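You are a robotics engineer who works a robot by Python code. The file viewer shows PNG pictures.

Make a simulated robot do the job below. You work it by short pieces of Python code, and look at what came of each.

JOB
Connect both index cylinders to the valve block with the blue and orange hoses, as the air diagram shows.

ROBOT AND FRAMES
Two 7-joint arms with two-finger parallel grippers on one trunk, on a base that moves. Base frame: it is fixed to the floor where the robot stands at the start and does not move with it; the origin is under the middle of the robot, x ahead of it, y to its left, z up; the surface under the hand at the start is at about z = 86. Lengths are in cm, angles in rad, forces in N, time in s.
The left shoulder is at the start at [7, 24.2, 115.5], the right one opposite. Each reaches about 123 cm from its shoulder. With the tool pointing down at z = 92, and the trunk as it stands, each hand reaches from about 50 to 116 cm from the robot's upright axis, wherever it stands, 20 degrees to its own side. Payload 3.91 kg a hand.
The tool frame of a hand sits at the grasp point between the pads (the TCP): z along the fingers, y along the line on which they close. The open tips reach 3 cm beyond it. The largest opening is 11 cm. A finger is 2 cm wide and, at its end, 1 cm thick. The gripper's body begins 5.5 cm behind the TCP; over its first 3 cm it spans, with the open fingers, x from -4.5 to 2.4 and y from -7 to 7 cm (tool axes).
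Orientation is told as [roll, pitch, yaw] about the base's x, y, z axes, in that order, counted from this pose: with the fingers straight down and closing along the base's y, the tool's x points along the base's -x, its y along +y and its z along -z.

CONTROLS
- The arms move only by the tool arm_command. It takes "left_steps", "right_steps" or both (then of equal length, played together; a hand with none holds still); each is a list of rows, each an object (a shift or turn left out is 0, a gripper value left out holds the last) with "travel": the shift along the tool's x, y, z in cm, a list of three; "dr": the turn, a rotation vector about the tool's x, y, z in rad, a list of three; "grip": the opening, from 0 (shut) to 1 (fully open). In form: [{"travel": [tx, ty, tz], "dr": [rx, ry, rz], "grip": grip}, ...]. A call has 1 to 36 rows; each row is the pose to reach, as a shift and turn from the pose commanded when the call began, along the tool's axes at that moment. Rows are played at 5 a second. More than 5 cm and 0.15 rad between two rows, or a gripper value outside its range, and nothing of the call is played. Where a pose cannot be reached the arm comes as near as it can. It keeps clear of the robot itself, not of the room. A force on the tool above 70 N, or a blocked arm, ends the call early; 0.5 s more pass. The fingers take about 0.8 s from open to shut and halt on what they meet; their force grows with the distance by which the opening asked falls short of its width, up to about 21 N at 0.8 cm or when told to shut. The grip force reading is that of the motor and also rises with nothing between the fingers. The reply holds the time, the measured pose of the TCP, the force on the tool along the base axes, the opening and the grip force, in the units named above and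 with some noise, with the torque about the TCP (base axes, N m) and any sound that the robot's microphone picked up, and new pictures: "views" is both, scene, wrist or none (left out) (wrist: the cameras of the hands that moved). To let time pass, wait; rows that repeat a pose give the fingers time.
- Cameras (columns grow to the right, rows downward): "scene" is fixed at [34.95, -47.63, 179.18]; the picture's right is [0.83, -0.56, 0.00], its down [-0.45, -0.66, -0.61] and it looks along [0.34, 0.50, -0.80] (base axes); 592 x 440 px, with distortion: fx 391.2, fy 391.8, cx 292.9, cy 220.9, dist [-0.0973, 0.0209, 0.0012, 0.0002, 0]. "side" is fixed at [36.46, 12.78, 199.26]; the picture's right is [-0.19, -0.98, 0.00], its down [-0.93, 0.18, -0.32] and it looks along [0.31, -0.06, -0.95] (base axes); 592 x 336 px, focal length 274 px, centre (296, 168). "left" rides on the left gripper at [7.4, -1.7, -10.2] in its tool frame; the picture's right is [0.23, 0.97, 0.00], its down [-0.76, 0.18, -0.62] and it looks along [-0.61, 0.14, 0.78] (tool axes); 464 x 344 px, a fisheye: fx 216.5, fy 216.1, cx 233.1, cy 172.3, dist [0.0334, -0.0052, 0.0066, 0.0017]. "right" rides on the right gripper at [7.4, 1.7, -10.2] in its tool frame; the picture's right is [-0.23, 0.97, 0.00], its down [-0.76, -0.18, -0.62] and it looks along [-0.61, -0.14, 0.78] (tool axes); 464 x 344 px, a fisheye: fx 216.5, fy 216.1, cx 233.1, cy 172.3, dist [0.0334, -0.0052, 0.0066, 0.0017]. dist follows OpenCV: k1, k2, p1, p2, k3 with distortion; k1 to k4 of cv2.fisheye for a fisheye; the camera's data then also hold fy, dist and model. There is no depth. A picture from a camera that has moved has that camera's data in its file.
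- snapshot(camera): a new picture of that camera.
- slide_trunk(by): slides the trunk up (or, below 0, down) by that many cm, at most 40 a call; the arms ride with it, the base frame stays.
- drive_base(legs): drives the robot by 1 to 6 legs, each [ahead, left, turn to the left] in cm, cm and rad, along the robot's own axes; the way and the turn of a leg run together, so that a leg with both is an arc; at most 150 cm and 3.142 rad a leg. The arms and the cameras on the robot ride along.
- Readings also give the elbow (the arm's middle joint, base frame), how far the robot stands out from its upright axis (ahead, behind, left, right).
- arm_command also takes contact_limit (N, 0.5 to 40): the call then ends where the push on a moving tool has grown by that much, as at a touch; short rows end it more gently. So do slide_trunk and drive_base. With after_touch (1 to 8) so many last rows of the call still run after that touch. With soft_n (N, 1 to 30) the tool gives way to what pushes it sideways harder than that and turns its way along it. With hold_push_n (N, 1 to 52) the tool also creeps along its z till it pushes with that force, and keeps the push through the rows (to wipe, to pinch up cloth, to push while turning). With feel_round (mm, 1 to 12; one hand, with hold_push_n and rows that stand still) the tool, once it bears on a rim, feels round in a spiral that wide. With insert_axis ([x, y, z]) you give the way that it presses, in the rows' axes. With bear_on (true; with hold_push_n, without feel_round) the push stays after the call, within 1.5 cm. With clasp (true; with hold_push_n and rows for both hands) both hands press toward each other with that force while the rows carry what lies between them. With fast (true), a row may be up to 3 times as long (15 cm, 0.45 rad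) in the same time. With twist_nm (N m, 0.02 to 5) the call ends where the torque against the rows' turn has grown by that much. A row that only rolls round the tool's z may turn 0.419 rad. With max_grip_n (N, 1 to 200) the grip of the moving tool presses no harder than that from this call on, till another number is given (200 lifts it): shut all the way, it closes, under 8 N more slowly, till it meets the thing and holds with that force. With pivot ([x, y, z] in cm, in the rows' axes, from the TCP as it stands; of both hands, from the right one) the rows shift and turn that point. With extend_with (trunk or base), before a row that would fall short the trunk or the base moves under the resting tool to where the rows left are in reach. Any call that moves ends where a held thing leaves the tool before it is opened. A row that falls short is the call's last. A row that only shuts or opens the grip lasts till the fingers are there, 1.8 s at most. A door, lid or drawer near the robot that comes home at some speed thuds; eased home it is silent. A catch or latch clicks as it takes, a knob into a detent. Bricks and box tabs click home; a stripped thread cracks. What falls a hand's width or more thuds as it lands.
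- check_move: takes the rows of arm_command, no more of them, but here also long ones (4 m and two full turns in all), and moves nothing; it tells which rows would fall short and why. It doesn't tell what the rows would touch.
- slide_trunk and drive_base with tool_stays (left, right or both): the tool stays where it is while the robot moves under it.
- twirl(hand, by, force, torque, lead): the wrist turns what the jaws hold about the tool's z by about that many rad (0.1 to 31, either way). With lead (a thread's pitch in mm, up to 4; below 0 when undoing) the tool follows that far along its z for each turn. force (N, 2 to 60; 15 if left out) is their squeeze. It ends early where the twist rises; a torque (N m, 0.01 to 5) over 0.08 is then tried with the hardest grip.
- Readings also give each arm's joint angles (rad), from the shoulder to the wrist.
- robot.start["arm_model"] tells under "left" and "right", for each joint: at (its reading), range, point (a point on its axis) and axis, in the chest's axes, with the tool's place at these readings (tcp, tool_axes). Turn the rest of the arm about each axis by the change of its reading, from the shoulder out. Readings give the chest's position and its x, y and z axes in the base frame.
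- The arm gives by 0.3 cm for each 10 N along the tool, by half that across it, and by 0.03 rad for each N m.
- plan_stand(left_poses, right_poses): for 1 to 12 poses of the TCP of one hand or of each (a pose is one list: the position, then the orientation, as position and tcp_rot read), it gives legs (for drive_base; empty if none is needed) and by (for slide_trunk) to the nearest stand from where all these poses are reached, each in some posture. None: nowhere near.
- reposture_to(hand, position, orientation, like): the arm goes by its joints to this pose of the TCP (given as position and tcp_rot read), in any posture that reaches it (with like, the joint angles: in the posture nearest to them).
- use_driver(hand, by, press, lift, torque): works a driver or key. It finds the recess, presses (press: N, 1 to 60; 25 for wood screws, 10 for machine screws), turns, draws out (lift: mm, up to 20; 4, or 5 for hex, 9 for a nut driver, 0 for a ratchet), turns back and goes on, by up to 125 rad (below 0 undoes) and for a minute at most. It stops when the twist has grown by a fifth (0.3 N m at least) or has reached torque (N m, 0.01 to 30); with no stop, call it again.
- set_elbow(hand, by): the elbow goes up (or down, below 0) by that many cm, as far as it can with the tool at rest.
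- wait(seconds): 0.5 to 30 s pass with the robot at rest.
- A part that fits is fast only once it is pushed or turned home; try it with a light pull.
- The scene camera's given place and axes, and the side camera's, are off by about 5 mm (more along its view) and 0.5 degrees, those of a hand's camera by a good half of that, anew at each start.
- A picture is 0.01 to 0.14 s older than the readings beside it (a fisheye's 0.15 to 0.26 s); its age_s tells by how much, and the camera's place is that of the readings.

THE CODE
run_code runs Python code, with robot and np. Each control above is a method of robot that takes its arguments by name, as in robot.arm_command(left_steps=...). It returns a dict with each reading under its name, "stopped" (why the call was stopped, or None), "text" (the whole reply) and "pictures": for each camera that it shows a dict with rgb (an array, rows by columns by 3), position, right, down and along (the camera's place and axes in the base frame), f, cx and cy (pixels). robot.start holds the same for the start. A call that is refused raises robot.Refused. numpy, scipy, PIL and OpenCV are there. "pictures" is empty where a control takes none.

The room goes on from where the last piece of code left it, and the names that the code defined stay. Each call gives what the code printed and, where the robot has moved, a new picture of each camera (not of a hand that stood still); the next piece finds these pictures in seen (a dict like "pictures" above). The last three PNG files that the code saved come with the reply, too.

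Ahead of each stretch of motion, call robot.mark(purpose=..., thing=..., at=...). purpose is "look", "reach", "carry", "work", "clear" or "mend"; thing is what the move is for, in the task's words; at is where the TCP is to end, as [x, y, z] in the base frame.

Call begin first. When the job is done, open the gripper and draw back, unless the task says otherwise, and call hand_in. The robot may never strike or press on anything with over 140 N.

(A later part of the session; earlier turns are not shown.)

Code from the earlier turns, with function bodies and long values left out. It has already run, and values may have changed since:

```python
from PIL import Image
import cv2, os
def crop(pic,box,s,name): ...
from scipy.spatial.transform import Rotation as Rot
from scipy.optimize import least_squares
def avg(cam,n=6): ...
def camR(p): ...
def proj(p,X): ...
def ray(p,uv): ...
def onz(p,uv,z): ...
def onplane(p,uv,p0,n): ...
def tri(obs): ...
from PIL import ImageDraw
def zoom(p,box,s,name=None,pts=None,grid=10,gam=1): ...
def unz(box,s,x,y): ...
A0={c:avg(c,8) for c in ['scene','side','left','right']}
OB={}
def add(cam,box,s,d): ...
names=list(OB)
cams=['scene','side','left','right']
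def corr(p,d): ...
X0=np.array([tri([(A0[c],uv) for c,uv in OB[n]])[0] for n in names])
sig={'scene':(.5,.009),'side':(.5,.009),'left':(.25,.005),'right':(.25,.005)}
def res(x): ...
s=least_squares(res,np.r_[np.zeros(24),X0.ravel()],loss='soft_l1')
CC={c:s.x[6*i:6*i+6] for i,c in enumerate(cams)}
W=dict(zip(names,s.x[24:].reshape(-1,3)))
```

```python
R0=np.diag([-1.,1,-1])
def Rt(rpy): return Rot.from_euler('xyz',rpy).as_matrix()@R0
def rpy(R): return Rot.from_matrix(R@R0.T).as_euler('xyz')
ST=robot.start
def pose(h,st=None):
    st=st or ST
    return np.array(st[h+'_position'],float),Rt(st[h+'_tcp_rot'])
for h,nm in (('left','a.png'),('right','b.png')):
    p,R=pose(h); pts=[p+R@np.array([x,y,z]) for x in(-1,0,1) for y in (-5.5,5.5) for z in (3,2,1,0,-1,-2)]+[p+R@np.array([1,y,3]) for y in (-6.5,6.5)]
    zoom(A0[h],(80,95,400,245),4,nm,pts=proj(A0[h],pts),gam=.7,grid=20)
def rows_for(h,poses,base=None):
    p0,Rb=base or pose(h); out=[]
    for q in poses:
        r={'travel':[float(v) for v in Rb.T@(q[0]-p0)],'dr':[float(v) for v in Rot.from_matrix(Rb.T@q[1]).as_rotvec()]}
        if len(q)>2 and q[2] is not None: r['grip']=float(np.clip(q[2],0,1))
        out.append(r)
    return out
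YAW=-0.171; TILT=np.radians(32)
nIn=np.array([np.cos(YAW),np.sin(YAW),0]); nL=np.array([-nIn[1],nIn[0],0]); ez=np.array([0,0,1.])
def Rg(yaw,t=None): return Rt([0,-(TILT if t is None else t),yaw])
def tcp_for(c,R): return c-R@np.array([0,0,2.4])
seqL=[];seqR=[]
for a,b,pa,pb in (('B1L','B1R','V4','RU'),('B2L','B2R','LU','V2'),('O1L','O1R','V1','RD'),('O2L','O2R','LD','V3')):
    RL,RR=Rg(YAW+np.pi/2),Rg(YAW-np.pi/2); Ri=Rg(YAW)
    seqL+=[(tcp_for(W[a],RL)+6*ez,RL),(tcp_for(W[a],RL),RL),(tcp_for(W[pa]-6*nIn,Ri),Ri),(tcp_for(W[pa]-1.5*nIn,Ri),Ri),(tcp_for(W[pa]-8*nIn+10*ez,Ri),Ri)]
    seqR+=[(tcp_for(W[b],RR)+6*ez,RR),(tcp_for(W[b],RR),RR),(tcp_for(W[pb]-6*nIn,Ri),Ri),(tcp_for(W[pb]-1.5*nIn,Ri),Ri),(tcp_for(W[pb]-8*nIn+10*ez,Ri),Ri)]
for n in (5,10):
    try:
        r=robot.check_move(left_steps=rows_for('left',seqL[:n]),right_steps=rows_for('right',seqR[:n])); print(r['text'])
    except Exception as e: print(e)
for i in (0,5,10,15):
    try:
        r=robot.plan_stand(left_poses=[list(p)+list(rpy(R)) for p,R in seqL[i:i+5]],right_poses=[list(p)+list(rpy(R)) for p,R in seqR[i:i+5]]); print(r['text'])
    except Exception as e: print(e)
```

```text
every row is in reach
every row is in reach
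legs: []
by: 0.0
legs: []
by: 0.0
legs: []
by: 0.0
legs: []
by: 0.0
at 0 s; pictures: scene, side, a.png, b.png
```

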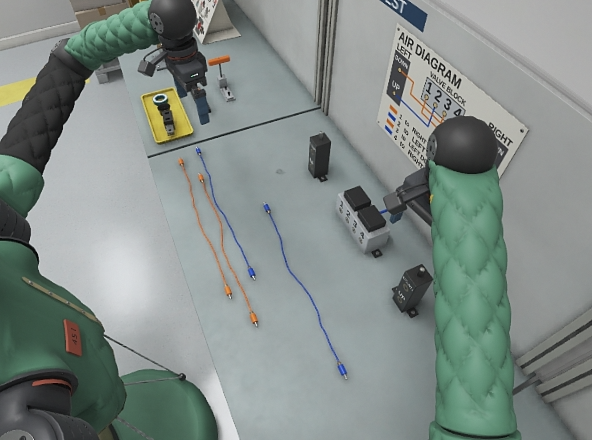

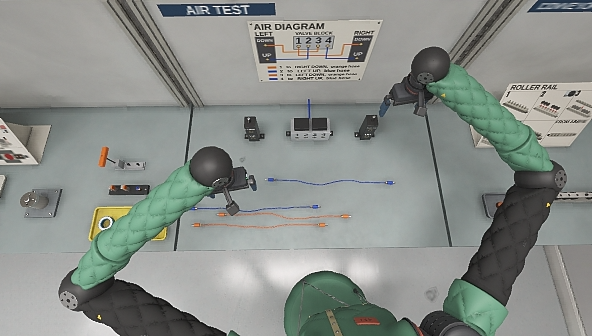

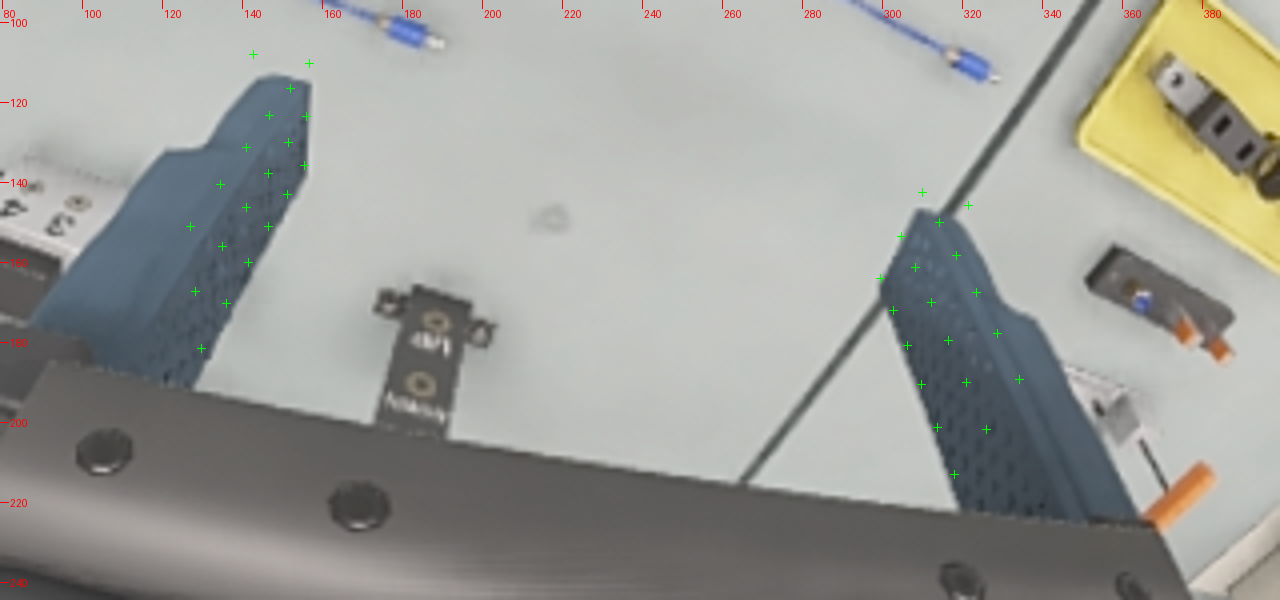

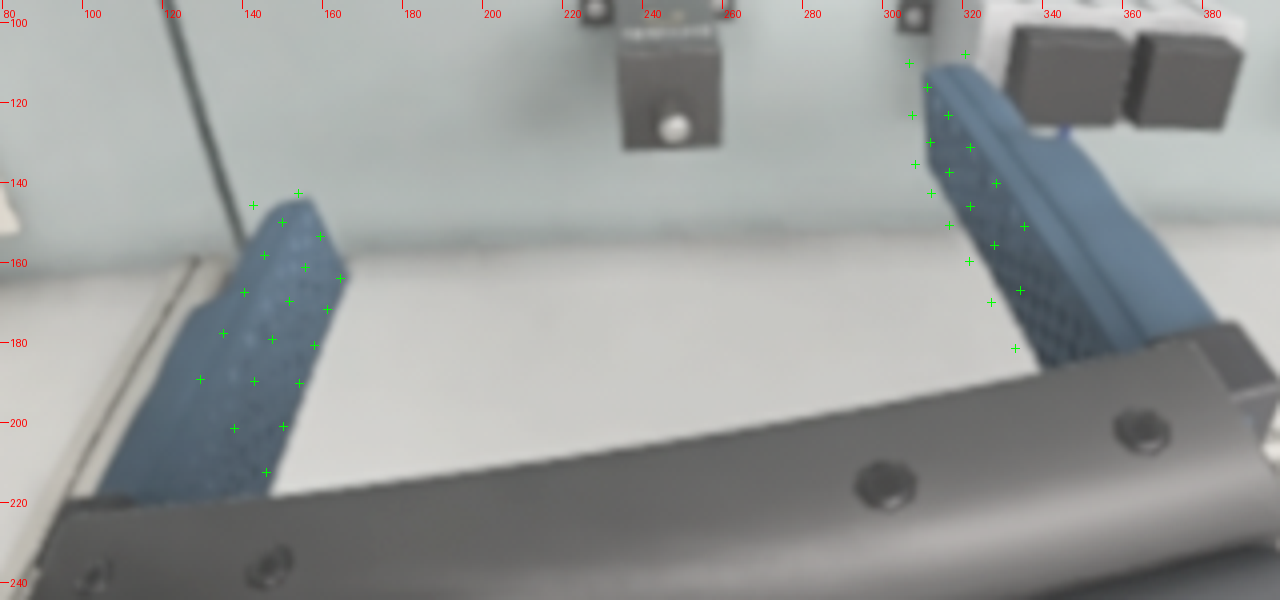

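```python
from scipy.interpolate import CubicSpline, PchipInterpolator
from scipy.ndimage import gaussian_filter1d
LOG=[]
def upd(r):
    global ST
    ST=dict(ST); ST.update({k:v for k,v in r.items() if k!='pictures'}); return r
def dense(h,keys,N=400,smooth=.06):
    """keys: list of (u,pos,R,grip) with u in (0,1]; starts at the present pose"""
    p0,Rb=pose(h); g0=GR[h]
    us=[0]+[k[0] for k in keys]; ps=[p0]+[k[1] for k in keys]
    rv=[np.zeros(3)]+[Rot.from_matrix(Rb.T@k[2]).as_rotvec() for k in keys]
    gs=[g0]
    for k in keys: gs.append(gs[-1] if k[3] is None else k[3])
    Y=np.c_[np.array(ps),np.array(rv),gs]; u=np.linspace(0,1,N)
    D=np.stack([np.interp(u,us,Y[:,j]) for j in range(7)],1)
    if smooth and len(keys)>1:
        E=np.r_[2*D[0]-D[:0:-1],D,2*D[-1]-D[-2::-1]]
        D[:,:6]=gaussian_filter1d(E,smooth*N,axis=0)[N-1:2*N-1,:6]
    return D,Rb,p0
def plan(K,v=4.2,w=.135,smooth=.06,ramp=2.):
    Ds={h:dense(h,k,smooth=smooth) for h,k in K.items()}
    c=np.max([np.maximum(np.linalg.norm(np.diff(D[:,:3],axis=0),axis=1)/v,np.linalg.norm(np.diff(D[:,3:6],axis=0),axis=1)/w) for D,_,_ in Ds.values()],0)+1e-6
    S=np.r_[0,np.cumsum(c)]; n=int(np.ceil(S[-1]+ramp))
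    t=(np.arange(n)+.5); sp=np.minimum(1,np.minimum(t,n-t)/ramp) if ramp else np.ones(n); s=np.cumsum(sp)/sp.sum()*S[-1]
    out={}
    for h,(D,Rb,p0) in Ds.items():
        Q=np.stack([np.interp(s,S,D[:,j]) for j in range(7)],1); hasg=any(k[3] is not None for k in K[h])
        out[h+'_steps']=[dict(travel=[float(x) for x in Rb.T@(q[:3]-p0)],dr=[float(x) for x in q[3:6]],**({'grip':float(np.clip(q[6],0,1))} if hasg else {})) for q in Q]
    return out
GR={'left':1.,'right':1.}
def brief(r,hs=('left','right')):
    print('t',r['time'],'stopped',r['stopped'])
    for h in hs:
        if h+'_position' in r: print(h,r[h+'_position'],r[h+'_tcp_rot'],'F',r[h+'_force'],'open',r[h+'_opening'],r[h+'_grasp_force'],'q',r[h+'_joint angles'])
    for l in r['text'].split('\n'):
        k=l.split(':')[0]
        if k not in r or k in('sound',): print('  |',l)
def run(steps,check=True,**kw):
    if check:
        t=robot.check_move(**steps)['text']
        if 'every row is in reach' not in t: print(t); raise RuntimeError('not in reach')
    r=upd(robot.arm_command(**steps,**kw)); LOG.append(r)
    for k,v in steps.items():
        if 'grip' in v[-1]: GR[k[:-6]]=v[-1]['grip']
    brief(r,[k[:-6] for k in steps]); return r
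for i in (10,15):
    print(robot.check_move(left_steps=rows_for('left',seqL[i:i+5]),right_steps=rows_for('right',seqR[i:i+5]))['text'])
RL,RR=Rg(YAW+np.pi/2),Rg(YAW-np.pi/2)
pL=tcp_for(W['B1L'],RL)-5*RL[:,2]; pR=tcp_for(W['B1R'],RR)-5*RR[:,2]
stp=plan({'left':[(1,pL,RL,.4)],'right':[(1,pR,RR,.4)]})
print(len(stp['left_steps']),pL,pR)
robot.mark(purpose='reach',thing='both plugs of the first blue hose',at=[float(x) for x in pL])
r=run(stp); print(r['text'])
```

```text
every row is in reach
every row is in reach
16 [69.839 13.566 93.015] [ 60.423 -28.596  92.776]
t 4.8 stopped None
left [69.67, 13.62, 93.07] [0.003, -0.558, 1.402] F [0.0, -0.4, 0.0] open 4.42 0.1 q [1.78, 0.56, -1.925, 1.976, 1.442, -1.801, 2.786]
right [60.38, -28.56, 92.8] [-0.001, -0.556, -1.742] F [0.9, 0.4, 0.0] open 4.4 0.1 q [1.855, 0.862, -2.03, 2.185, -1.632, 1.82, -0.119]
time: 4.8
left_position: [69.67, 13.62, 93.07]
left_tcp_rot: [0.003, -0.558, 1.402]
left_force: [0.0, -0.4, 0.0]
left_ft_torque: [-0.01, 0.04, 0.02]
left_opening: 4.42
left_grasp_force: 0.1
left_joint angles: [1.78, 0.56, -1.925, 1.976, 1.442, -1.801, 2.786]
left_elbow: [53.95, 50.31, 124.14]
right_position: [60.38, -28.56, 92.8]
right_tcp_rot: [-0.001, -0.556, -1.742]
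right_force: [0.9, 0.4, 0.0]
right_ft_torque: [0.01, -0.01, 0.02]
right_opening: 4.4
right_grasp_force: 0.1
right_joint angles: [1.855, 0.862, -2.03, 2.185, -1.632, 1.82, -0.119]
right_elbow: [43.68, -63.3, 124.26]
left joints allow a turn about the tool's z of: [5.76, -0.175]
right joints allow a turn about the tool's z of: [3.142, -2.793]
trunk travel left (down, up): [-60.0, 34.0]
robot x, y, heading: [0.07, 0.27, 0.001]
stands out: [75.0, 27.0, 58.7, 72.4]
chest position: [1.16, -0.11, 115.17]
chest axes: [[1.0, 0.0, -0.0096], [0.0, 1.0, 0.0011], [0.0096, -0.0011, 1.0]]
at 5 s; pictures: scene, right, left, side
```

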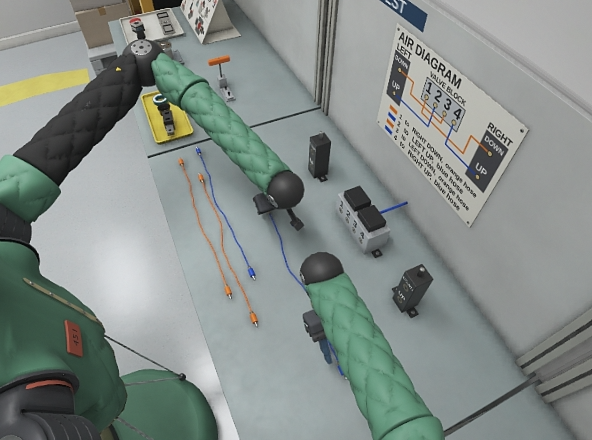

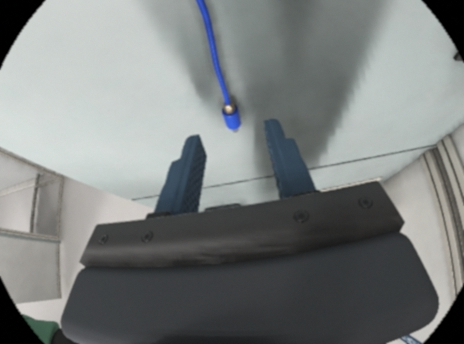

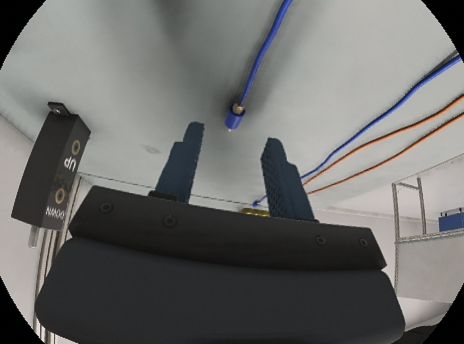

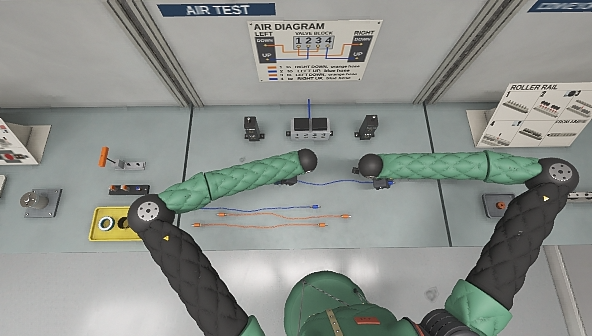

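```python
A1={c:avg(c,6) for c in ['scene','side','left','right']}; ST1=dict(ST)
for h,nm in (('left','a.png'),('right','b.png')):
    k='B1L' if h=='left' else 'B1R'
    p,R=pose(h); pts=[p+R@np.array([x,y,3]) for x in(-.85,.85) for y in (-2.2,2.2)]+[W[k]]
    zoom(A1[h],(175,80,300,180),10,nm,pts=proj(corr(A1[h],CC[h]),pts),gam=.7)
    print(h,R.T@(A1[h]['position']-p),camR(A1[h])@R)
zoom(A1['scene'],(360,10,540,240),6,'c.png')
```

```text
left [  7.346  -1.809 -10.308] [[ 0.227  0.974 -0.001]
 [-0.762  0.177 -0.623]
 [-0.607  0.142  0.782]]
right [  7.44    1.555 -10.135] [[-0.226  0.974 -0.003]
 [-0.762 -0.179 -0.622]
 [-0.607 -0.139  0.783]]
at 5 s; pictures: a.png, b.png, c.png
```

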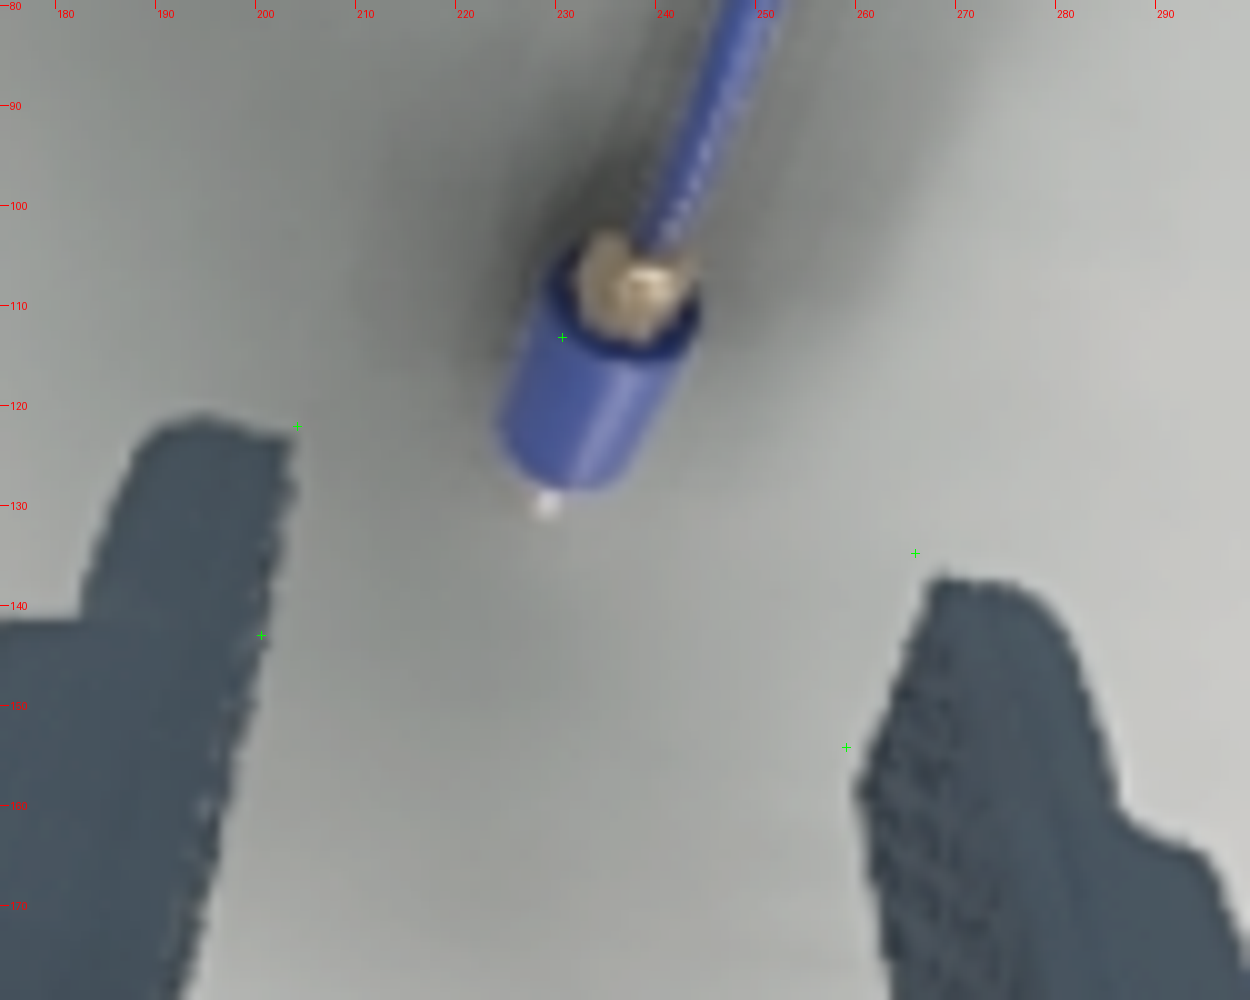

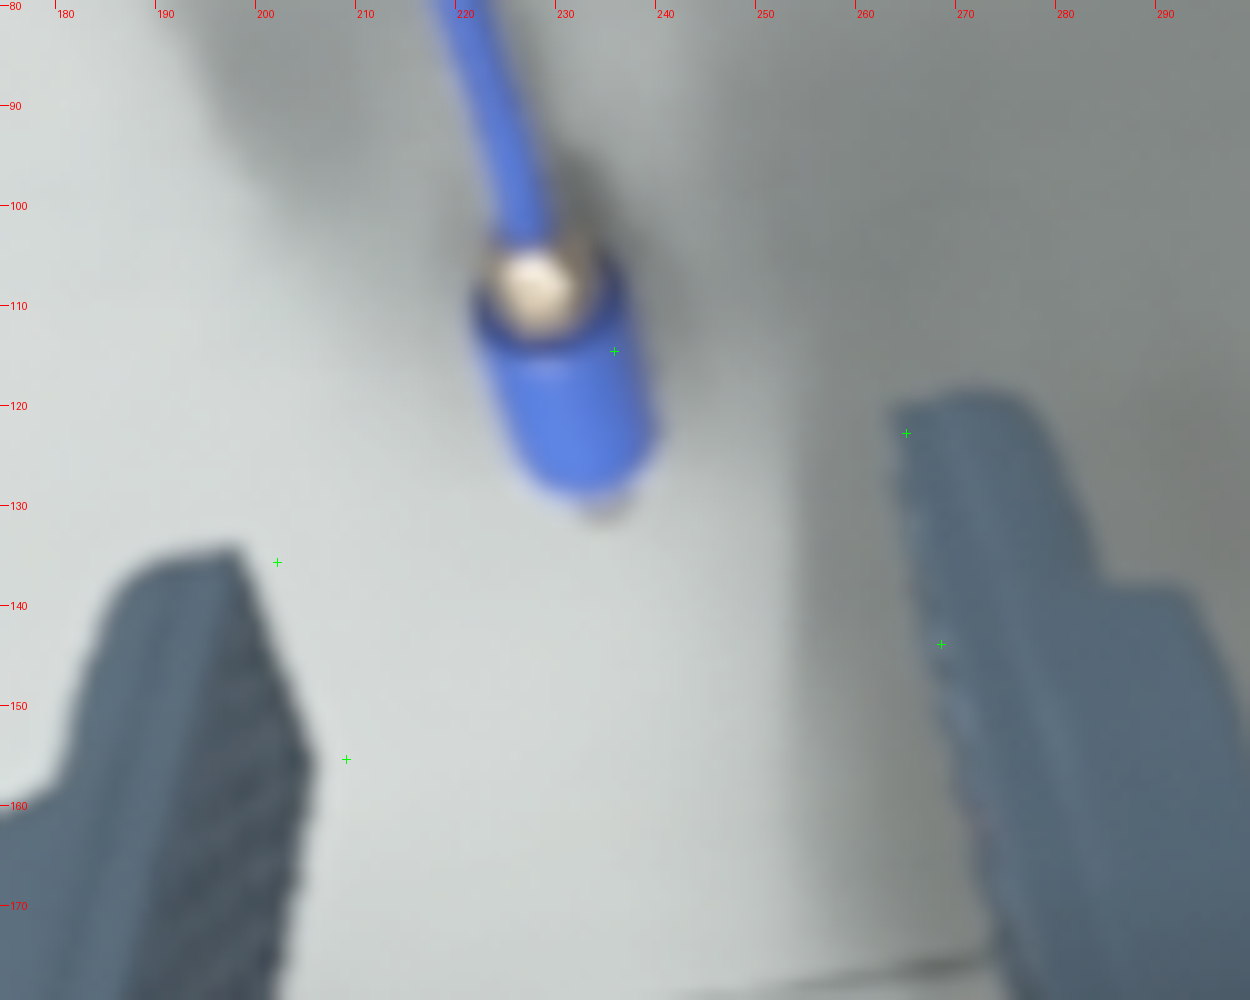

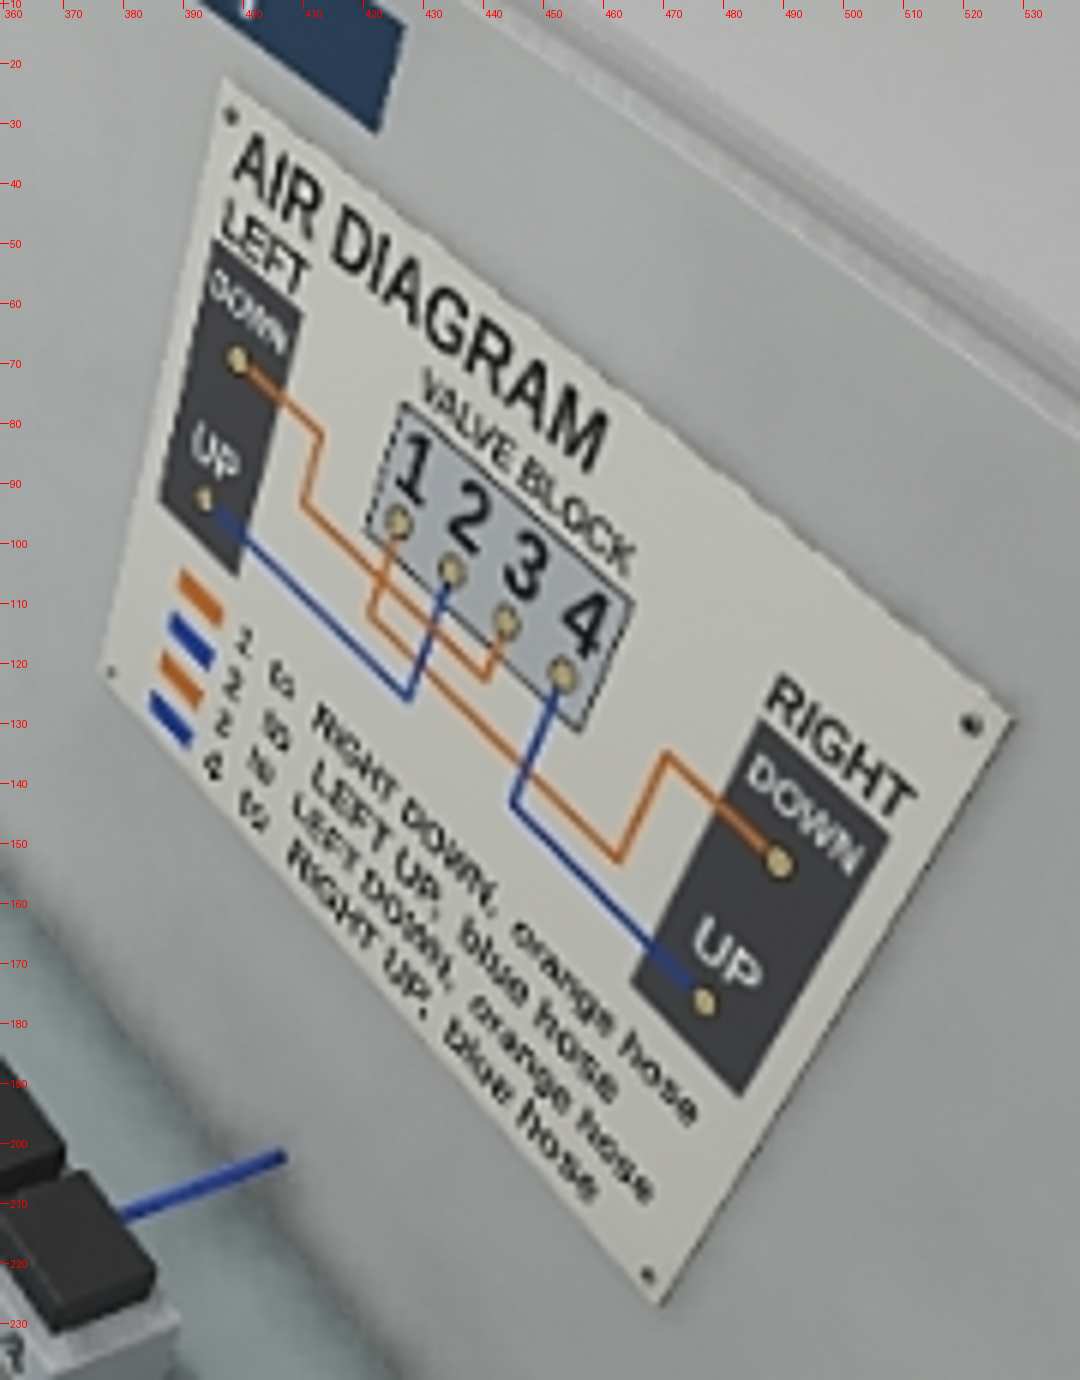

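```python
for i in range(5):
    r=robot.snapshot(camera='left'); p=r['pictures']['left']
    print(p['position'],p['along'],r.get('left_position'),r.get('left_tcp_rot'),r.get('time'))
print(r['text'], r.keys())
for l in [robot.start]:
  for h in ('left','right'):
    p,R=pose(h,l); q=l['pictures'][h]; print(R.T@(q['position']-p), R.T@(A0[h]['position']-p))
zoom(A1['left'],(0,90,110,260),7,'a.png',gam=.7)
```

```text
[69.52  1.79 97.92] [ 0.013  0.94  -0.342] None None None
[69.52  1.79 97.92] [ 0.013  0.94  -0.342] None None None
[69.52  1.79 97.92] [ 0.013  0.94  -0.342] None None None
[69.52  1.79 97.92] [ 0.013  0.94  -0.342] None None None
[69.52  1.79 97.92] [ 0.013  0.94  -0.342] None None None
taken dict_keys(['stopped', 'text', 'taken', 'pictures'])
[  7.218  -1.737 -10.153] [  7.218  -1.737 -10.153]
[  7.222   1.882 -10.189] [  7.222   1.882 -10.189]
at 5 s; pictures: a.png
```

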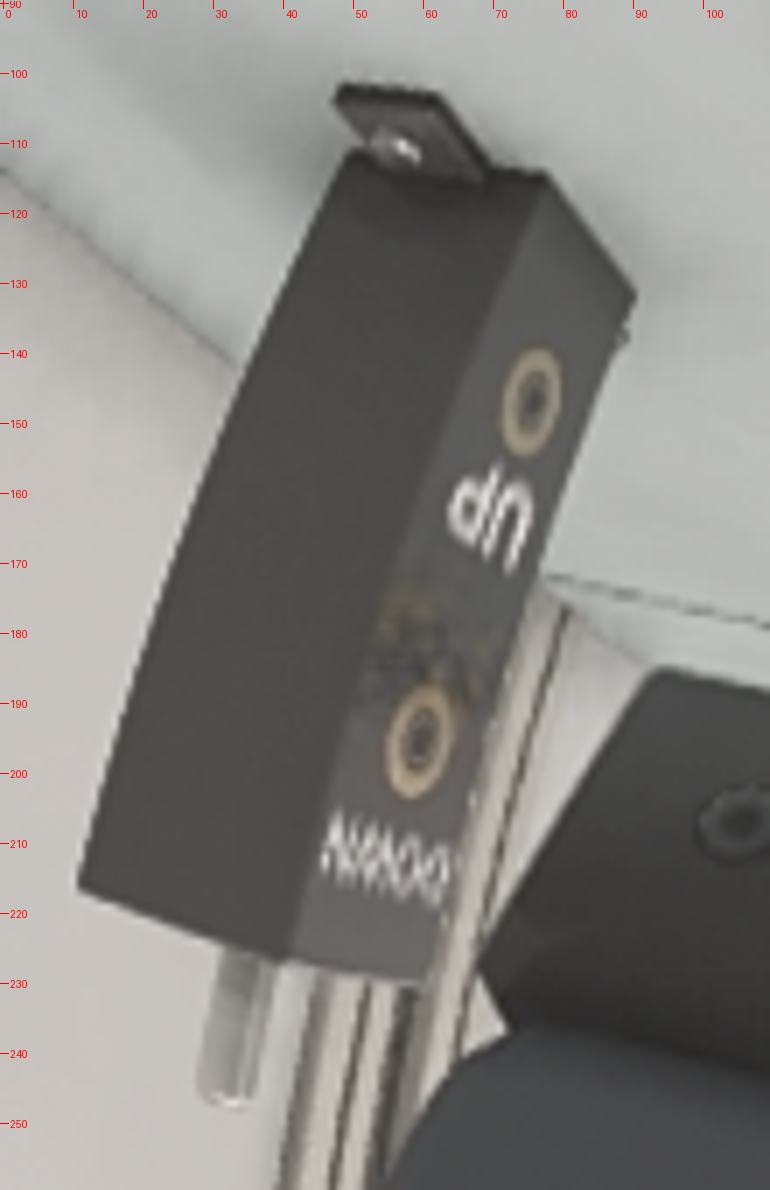

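```python
def Tnom(h):
    sg=-1 if h=='left' else 1; a=np.arcsin(.2275); ca,sa=np.cos(a),np.sin(a); se,ce=.6226,np.sqrt(1-.6226**2)
    rad=np.array([ca,sg*sa,0]); along=-se*rad+ce*ez; down=-ce*rad-se*ez; right=np.cross(down,along)
    return 7.55*rad+np.array([0,0,-10.2]),np.array([right,down,along])
def toolpose(h,pic):
    t,Rc=Tnom(h); R=camR(pic).T@Rc; return pic['position']-R@t,R
for h in ('left','right'):
    a,b=toolpose(h,A0[h]),toolpose(h,A1[h]); print(h,a[0],rpy(a[1]),b[0],rpy(b[1]),'cmd',a[0]+a[1]@np.array(stp[h+'_steps'][-1]['travel']))
PICS={c+'0':A0[c] for c in cams}; PICS.update({c+'1':A1[c] for c in cams})
OBS={n:[(c+'0',uv) for c,uv in v] for n,v in OB.items()}
def addo(pk,box,s,d):
    for k,v in d.items(): OBS.setdefault(k,[]).append((pk,unz(box,s,*v)))
addo('left1',(0,90),7,dict(LU=(531,402),LD=(420,741),Lsr=(396,146),Lpin=(229,1095)))
addo('left1',(175,80),10,dict(B1L=(595,364))); addo('right1',(175,80),10,dict(B1R=(569,366)))
FO=[]
def addf(pk,box,s,op,l):
    for sx,sy,x,y in l: FO.append((pk,sx,sy*op/2,unz(box,s,x,y)))
addf('left0',(80,95),4,11,[(1,-1,311,83),(-1,-1,307,177),(1,1,919,209),(-1,1,880,290)])
addf('right0',(80,95),4,11,[(1,-1,311,198),(-1,-1,349,278),(1,1,923,72),(-1,1,927,165)])
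addf('left1',(175,80),10,4.4,[(1,-1,294,434),(1,1,932,573),(-1,1,855,790)])
addf('right1',(175,80),10,4.4,[(1,-1,241,545),(-1,-1,318,765),(1,1,888,405)])
def cam_of(pk): return [c for c in cams if pk.startswith(c)][0]
FP=np.array([.87,3.,0.])
def BA(verbose=True):
    global CC,W,FP
    names=[n for n in OBS if len(OBS[n])>1]
    X0=np.array([W[n] if n in W else tri([(PICS[c],uv) for c,uv in OBS[n]])[0] for n in names])
    TP={pk:toolpose(cam_of(pk),PICS[pk]) for pk in set(f[0] for f in FO)}
    byp={}
    for i,n in enumerate(names):
        for pk,uv in OBS[n]: byp.setdefault(pk,[]).append((i,uv))
    def res(x,show=False):
        cc={c:x[6*i:6*i+6] for i,c in enumerate(cams)}; C={pk:corr(PICS[pk],cc[cam_of(pk)]) for pk in set(byp)|set(TP)}; fp=x[24:27]; X=x[27:].reshape(-1,3); r=[]
        for pk,l in byp.items():
            idx=[i for i,_ in l]; e=proj(C[pk],X[idx])-np.array([uv for _,uv in l]); d=np.linalg.norm(X[idx]-C[pk]['position'],axis=1)
            r+=list((e/np.hypot(.35,.03*216/d)[:,None]).ravel())
            if show:
                for i,ei in zip(idx,e):
                    if np.abs(ei).max()>1: print('  big',pk,names[i],ei)
        for pk,sx,y,uv in FO:
            p,R=TP[pk]; e=proj(C[pk],p+R@np.array([sx*fp[0],y+np.sign(y)*fp[2],fp[1]]))[0]-uv; r+=list(e/.6)
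            if show and np.abs(e).max()>1: print('  finger',pk,sx,y,e)
        for i,c in enumerate(cams): r+=list(x[6*i:6*i+3]/(sig[c][0]*np.array([1,1,2 if i<2 else 1])))+list(x[6*i+3:6*i+6]/sig[c][1])
        r+=list((fp-[.9,3,0])/[.2,.1,.1])
        return np.array(r)
    s=least_squares(res,np.r_[np.concatenate([CC[c] for c in cams]),FP,X0.ravel()],loss='soft_l1')
    res(s.x,verbose); CC={c:s.x[6*i:6*i+6] for i,c in enumerate(cams)}; FP=s.x[24:27]; W.update(zip(names,s.x[27:].reshape(-1,3)))
    print('rms',np.sqrt(np.mean(s.fun**2)),'FP',FP); print(s.x[:24].reshape(4,6))
BA()
for n in W: print(n,W[n],round(W[n]@nIn,2),round(W[n]@nL,2))
```

```text
left [ 58.325  27.082 124.785] [-0.     0.001  0.001] [69.745 13.556 93.17 ] [ 0.004 -0.558  1.401] cmd [70.007 13.574 92.975]
right [ 75.086 -28.243 124.28 ] [-0.001  0.    -0.002] [ 60.265 -28.505  92.697] [ 0.001 -0.556 -1.74 ] cmd [ 60.625 -28.376  92.75 ]
  big right0 B1L [-1.034 -0.073]
  big left0 Rtl [-0.018  1.3  ]
rms 0.5891873318736203 FP [0.959 3.041 0.088]
[[ 0.076  0.292  1.954 -0.01   0.004 -0.003]
 [ 0.145  0.036  0.165 -0.004  0.     0.   ]
 [-0.031 -0.165 -0.274 -0.001 -0.     0.002]
 [-0.075  0.075 -0.107  0.003  0.004 -0.001]]
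Lpin [ 91.88   21.354 102.532] 86.91 36.68
LD [89.577 21.808 95.854] 84.56 36.73
LU [89.628 21.901 89.59 ] 84.59 36.83
Lsr [91.297 17.895 86.778] 86.92 33.17
V1 [86.343  2.908 89.537] 84.59 17.56
V2 [85.671 -0.9   89.605] 84.58 13.69
V3 [85.08  -4.615 89.468] 84.62 9.93
V4 [84.454 -8.363 89.446] 84.65 6.13
Vsr [ 87.05  -12.893  86.686] 87.97 2.11
Rpin [ 83.66  -27.693 102.435] 87.15 -13.05
RD [ 81.205 -27.26   95.665] 84.66 -13.04
RU [ 81.116 -27.286  89.412] 84.58 -13.08
Rsr [ 83.008 -31.182  86.481] 87.1 -16.6
Vtr [ 84.118 -11.031  93.787] 84.77 3.44
Rtl [ 81.969 -25.091  99.332] 85.04 -10.78
Rtr [ 80.97  -29.429  99.742] 84.8 -15.22
Rbr [ 85.655 -30.297  99.68 ] 89.56 -15.28
Rbl [ 86.385 -25.941  99.735] 89.54 -10.86
Lsl [92.624 24.978 86.624] 87.02 40.38
Rsl [ 84.105 -24.171  86.468] 86.99 -9.51
st [81.867 28.243 86.213] 75.87 41.76
B1L [70.315 17.398 86.85 ] 66.33 29.11
B1R [ 59.533 -32.194  86.657] 64.14 -21.59
B2R [55.428  1.17  86.835] 54.42 10.58
O1L [59.353 39.436 87.207] 51.78 48.96
O1R [ 49.33  -10.152  86.942] 50.34 -1.61
O2L [57.014 49.626 87.134] 47.74 58.6
O2R [47.7   -0.034 86.876] 47.01 8.08
B2L [64.054 51.153 87.114] 54.41 61.31
at 5 s; pictures: none, as the robot has not moved
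```

```python
from scipy.spatial import ConvexHull
from scipy.ndimage import map_coordinates
def axis_of(yaw,pit=0): return np.array([np.cos(yaw)*np.cos(pit),np.sin(yaw)*np.cos(pit),np.sin(pit)])
def circ(c,a,r,n=48):
    u=np.cross(ez,a);u/=np.linalg.norm(u);v=np.cross(a,u);t=np.linspace(0,2*np.pi,n,endpoint=False)
    return c+r*(np.outer(np.cos(t),u)+np.outer(np.sin(t),v))
def hull2(p,c,a,r,L):
    Q=proj(p,np.r_[circ(c-a*L/2,a,r),circ(c+a*L/2,a,r)]); return Q,ConvexHull(Q)
def sdist(H,pts): return (pts@H.equations[:,:2].T+H.equations[:,2]).max(1)
def chroma(rgb,col):
    f=rgb.astype(float)
    return f[...,2]-.5*(f[...,0]+f[...,1]) if col=='B' else f[...,0]-f[...,2]
def edgepts(p,c,a,r,L,col,rng=3.,mask=None):
    Q,H=hull2(p,c,a,r,L); V=Q[H.vertices]; V=np.r_[V,V[:1]]; s=np.r_[0,np.cumsum(np.linalg.norm(np.diff(V,axis=0),axis=1))]
    ss=np.arange(0,s[-1],1.); B=np.c_[np.interp(ss,s,V[:,0]),np.interp(ss,s,V[:,1])]
    C=chroma(p['rgb'],col); out=[]; t=np.arange(-rng,rng+.01,.25)
    nut=ConvexHull(proj(p,np.r_[circ(c-a*L/2,a,r*.8),circ(c-a*(L/2+.9),a,r*.8)]))
    for b in B:
        if sdist(nut,b[None])[0]<1.5: continue
        if mask is not None and not mask(b): continue
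        n=H.equations[np.argmax(H.equations[:,:2]@b+H.equations[:,2]),:2]
        pr=map_coordinates(C,[b[1]+t*n[1],b[0]+t*n[0]],order=1); hi=pr[:len(t)//2+1].max(); lo=pr[-3:].mean()
        if hi-lo<14: continue
        k=np.where(pr>(hi+lo)/2)[0][-1]
        if k+1>=len(t): continue
        out.append(b+n*(t[k]+.25*(pr[k]-(hi+lo)/2)/(pr[k]-pr[k+1])))
    return np.array(out)
def drawplug(p,c,a,r,L,box,s,name=None,pts=None,gam=.7,pin=1.2):
    im=zoom(p,box,s,None,pts=pts,gam=gam); d=ImageDraw.Draw(im)
    for cc,rr in ((c-a*L/2,r),(c+a*L/2,r),(c+a*(L/2+pin),.28)):
        q=(proj(p,circ(cc,a,rr))-box[:2]+.5)*s; d.line([tuple(x) for x in q]+[tuple(q[0])],fill=(255,255,0))
    if name: im.save(name)
    return im
def cp(pk): return corr(PICS[pk],CC[cam_of(pk)])
def fitplug(views,c,yaw,col,r=.85,L=2.5,free=False,zs=.05):
    x=np.r_[c,yaw,r,L]; x0=x.copy()
    for it in range(4):
        E=[edgepts(p,x[:3],axis_of(x[3]),x[4],x[5],col,rng=(4 if it==0 else 2.5) if p.get('model')=='fisheye' and np.linalg.norm(p['position']-c)<35 else 2) for p in views]
        def f(x):
            o=[sdist(hull2(p,x[:3],axis_of(x[3]),x[4],x[5])[1],e)/.4 for p,e in zip(views,E) if len(e)]
            return np.r_[np.concatenate(o),(x[2]-x0[2])/zs,(x[3]-x0[3])/.1,(x[4:]-x0[4:])/(.3 if free else .003)]
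        s=least_squares(f,x,loss='soft_l1',diff_step=1e-4,x_scale=[1,1,1,.3,1,1]); x=s.x
    return x,E,np.sqrt(np.mean(s.fun**2))
for h,k,y,nm in (('left','B1L',YAW+np.pi/2,'a.png'),('right','B1R',YAW-np.pi/2,'b.png')):
    vs=[cp(h+'1'),cp('scene0'),cp('left0')]
    x,E,e=fitplug(vs,W[k],y,'B',free=True,zs=.2); print(k,x,e,[len(q) for q in E])
    ims=[]
    for p,e in zip(vs,E):
        u=proj(p,x[:3])[0].astype(int); ims.append(drawplug(p,x[:3],axis_of(x[3]),x[4],x[5],(u[0]-20,u[1]-22,u[0]+20,u[1]+22),12,pts=e))
    Image.fromarray(np.hstack([np.array(i) for i in ims])).save(nm)
```

```text
B1L [70.274 17.15  86.886  1.37   0.675  2.493] 0.5437099972032091 [51, 16, 25]
B1R [ 59.546 -31.799  86.819  -1.777   0.643   2.502] 0.7427917812168751 [53, 26, 14]
at 5 s; pictures: a.png, b.png
```

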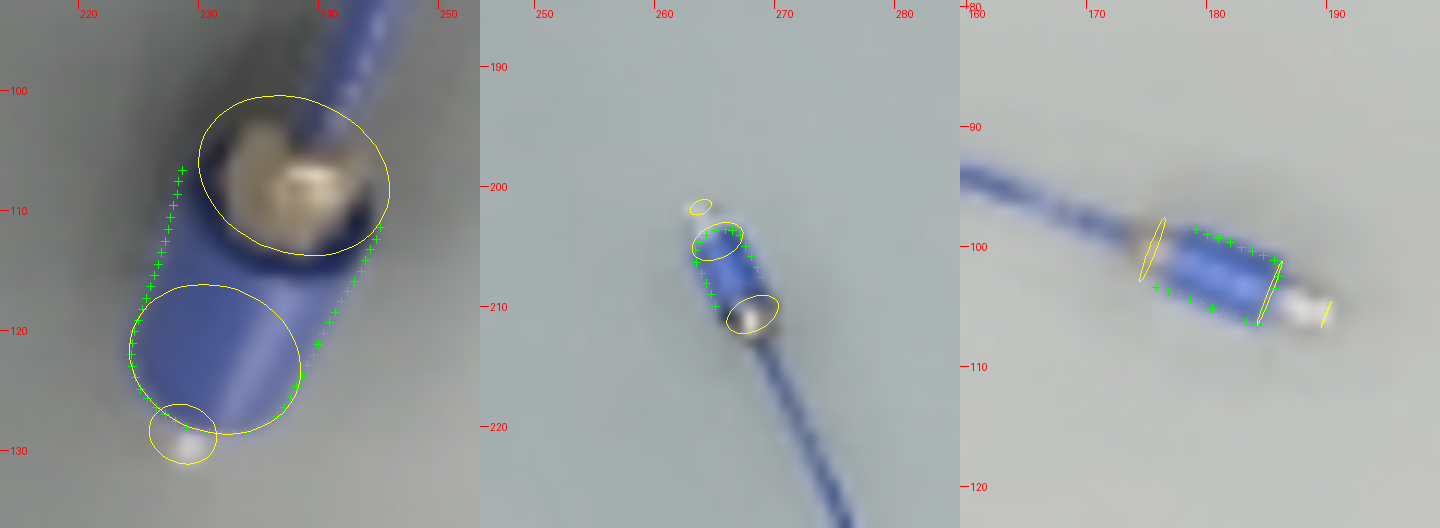

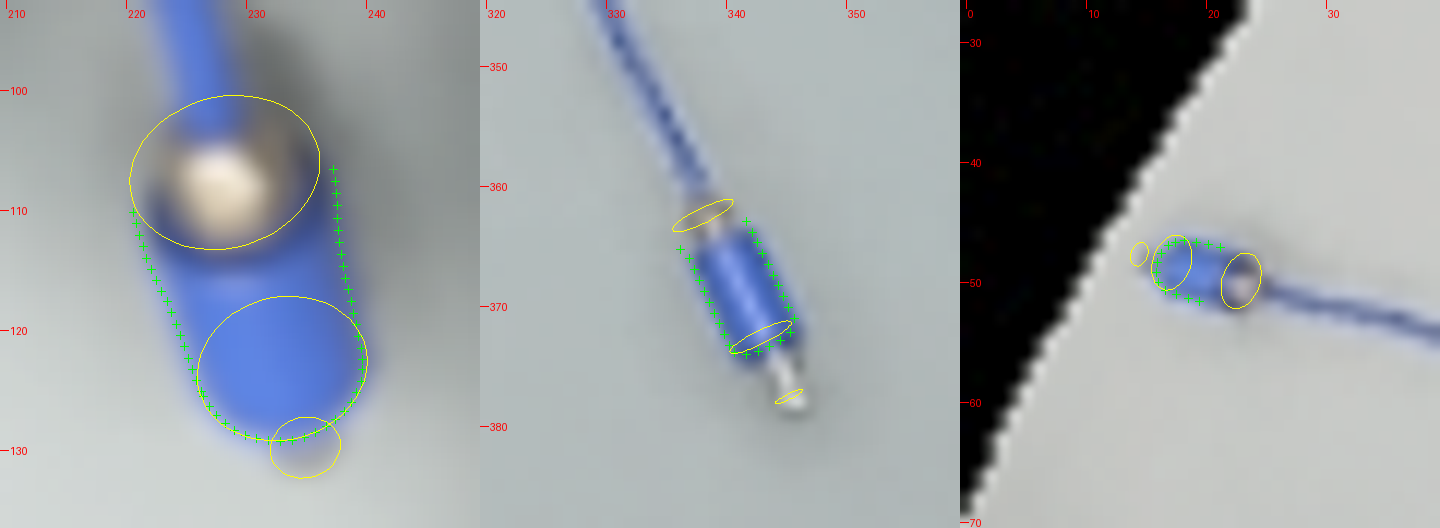

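```python
ZT=86.1; FWD=2.7; DROP=3.09
def sync():
    """pose of each hand from its camera's place, which is steadier than a single reading"""
    o={}
    for h in ('left','right'):
        o[h]=toolpose(h,robot.snapshot(camera=h)['pictures'][h])
    return o
CP=sync()
def pose(h,st=None):
    if st is not None: return np.array(st[h+'_position'],float),Rt(st[h+'_tcp_rot'])
    return CP[h]
def run(steps,check=True,**kw):
    global CP
    if check:
        t=robot.check_move(**steps)['text']
        if 'every row is in reach' not in t: print(t); raise RuntimeError('not in reach')
    old=CP
    r=upd(robot.arm_command(**steps,**kw)); LOG.append(r); CP=sync()
    for k,v in steps.items():
        if 'grip' in v[-1]: GR[k[:-6]]=v[-1]['grip']
    brief(r,[k[:-6] for k in steps])
    for k,v in steps.items():
        h=k[:-6]; print('  ',h,'cam pose',CP[h][0],rpy(CP[h][1]),'minus aim',CP[h][0]-old[h][0]-old[h][1]@np.array(v[-1]['travel']))
    return r
def grasp_tcp(front,yaw,clear=.1):
    p=np.array(front,float)-FWD*axis_of(yaw); p[2]=ZT+DROP+clear; return p,Rg(yaw)
gL=grasp_tcp([70.52,18.40,0],1.375); gR=grasp_tcp([59.28,-33.1,0],-1.772)
print(gL[0],gR[0])
def descend(g,top=.9,bot=-.25):
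    return g[0]+top*ez,g[0]+bot*ez
stp=plan({'left':[(1,gL[0]+.8*ez,gL[1],.3)],'right':[(1,gR[0]+.8*ez,gR[1],.3)]},v=2,ramp=1)
for h,g in (('left',gL),('right',gR)):
    stp[h+'_steps']+=rows_for(h,[(g[0]+d*ez,g[1],.3) for d in (.5,.3,.15,0,-.15,-.3)])
robot.mark(purpose='reach',thing='both plugs of the first blue hose',at=[float(x) for x in gL[0]])
r=run(stp,contact_limit=3)
```

```text
[69.995 15.752 89.29 ] [ 59.82  -30.454  89.29 ]
t 8.2 stopped stopped in row 9 (left hand): the force on the tool changed by as much as was asked; the commanded pose now lies on the row's line, as far along as the tool got
left [70.04, 15.79, 89.01] [0.002, -0.559, 1.37] F [-1.0, 2.3, 1.2] open 3.27 0.1 q [1.747, 0.586, -1.974, 1.977, 1.363, -1.751, 2.751]
right [60.02, -30.46, 89.14] [0.001, -0.556, -1.776] F [-0.6, 0.2, 0.5] open 3.3 0.1 q [1.817, 0.888, -2.068, 2.176, -1.682, 1.785, -0.101]
   left cam pose [69.998 15.78  89.05 ] [ 0.003 -0.56   1.37 ] minus aim [0.004 0.029 0.06 ]
   right cam pose [ 59.888 -30.369  89.186] [-0.    -0.558 -1.776] minus aim [0.069 0.086 0.196]
at 8 s; pictures: scene, right, left, side
```

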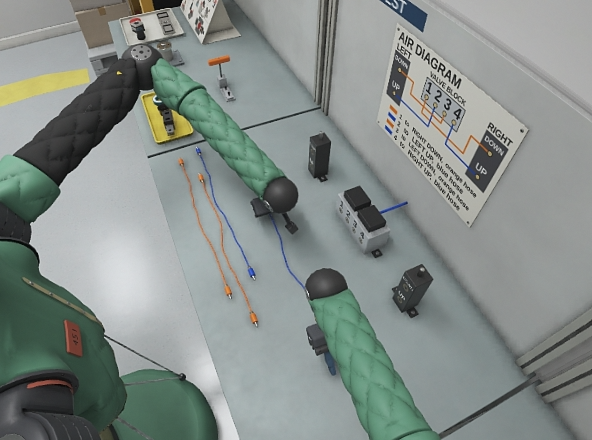

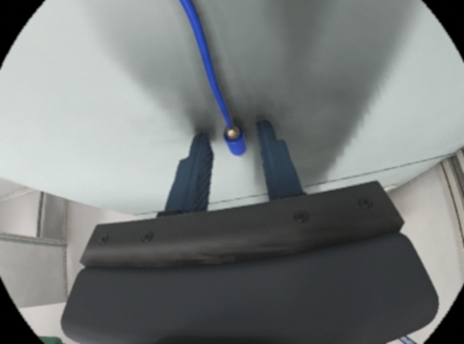

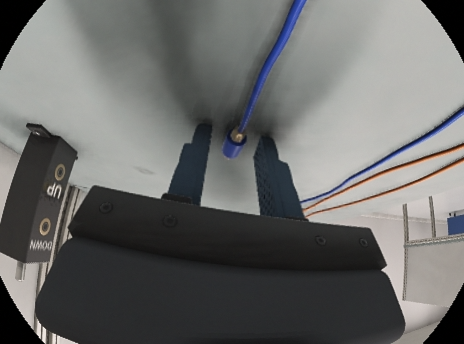

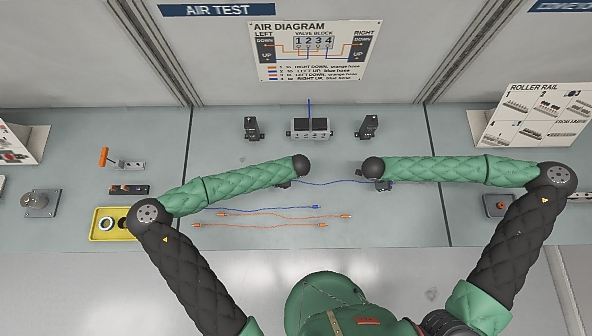

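```python
def shots(tag,cs=('left','right'),n=5):
    for c in cs: PICS[c+str(tag)]=avg(c,n)
shots(2)
PL={}
ims=[]
for h,k,y in (('left','B1L',1.37),('right','B1R',-1.776)):
    vs=[cp(h+'2'),cp(h+'1')]
    x,E,e=fitplug(vs,W[k],y,'B',r=.7,L=2.15,free=True,zs=.2); print(k,x,e,[len(q) for q in E])
    a=axis_of(x[3]); fr=x[:3]+a*x[5]/2; print(' front rel TCP fwd',(fr-CP[h][0])@a,'lat',(fr-CP[h][0])@CP[h][1][:,1],'dz',fr[2]-CP[h][0][2])
    row=[]
    for p,e in zip(vs,E):
        u=proj(p,x[:3])[0].astype(int); row.append(np.array(drawplug(p,x[:3],a,x[4],x[5],(u[0]-35,u[1]-25,u[0]+35,u[1]+25),10,pts=e)))
    ims.append(np.hstack(row))
Image.fromarray(np.vstack(ims)).save('a.png')
zoom(PICS['left2'],(0,110,100,290),7,'b.png',gam=.7)
```

```text
B1L [70.37  18.539 85.979  1.371  0.751  2.411] 0.6651856131424417 [62, 52]
 front rel TCP fwd 3.983574947232515 lat 0.1740767961864864 dz -3.071075817490751
B1R [ 59.264 -33.038  86.088  -1.779   0.71    2.297] 1.2424465056710718 [57, 50]
 front rel TCP fwd 3.8896378358235006 lat -0.06735117875940279 dz -3.097532612538572
at 8 s; pictures: a.png, b.png
```

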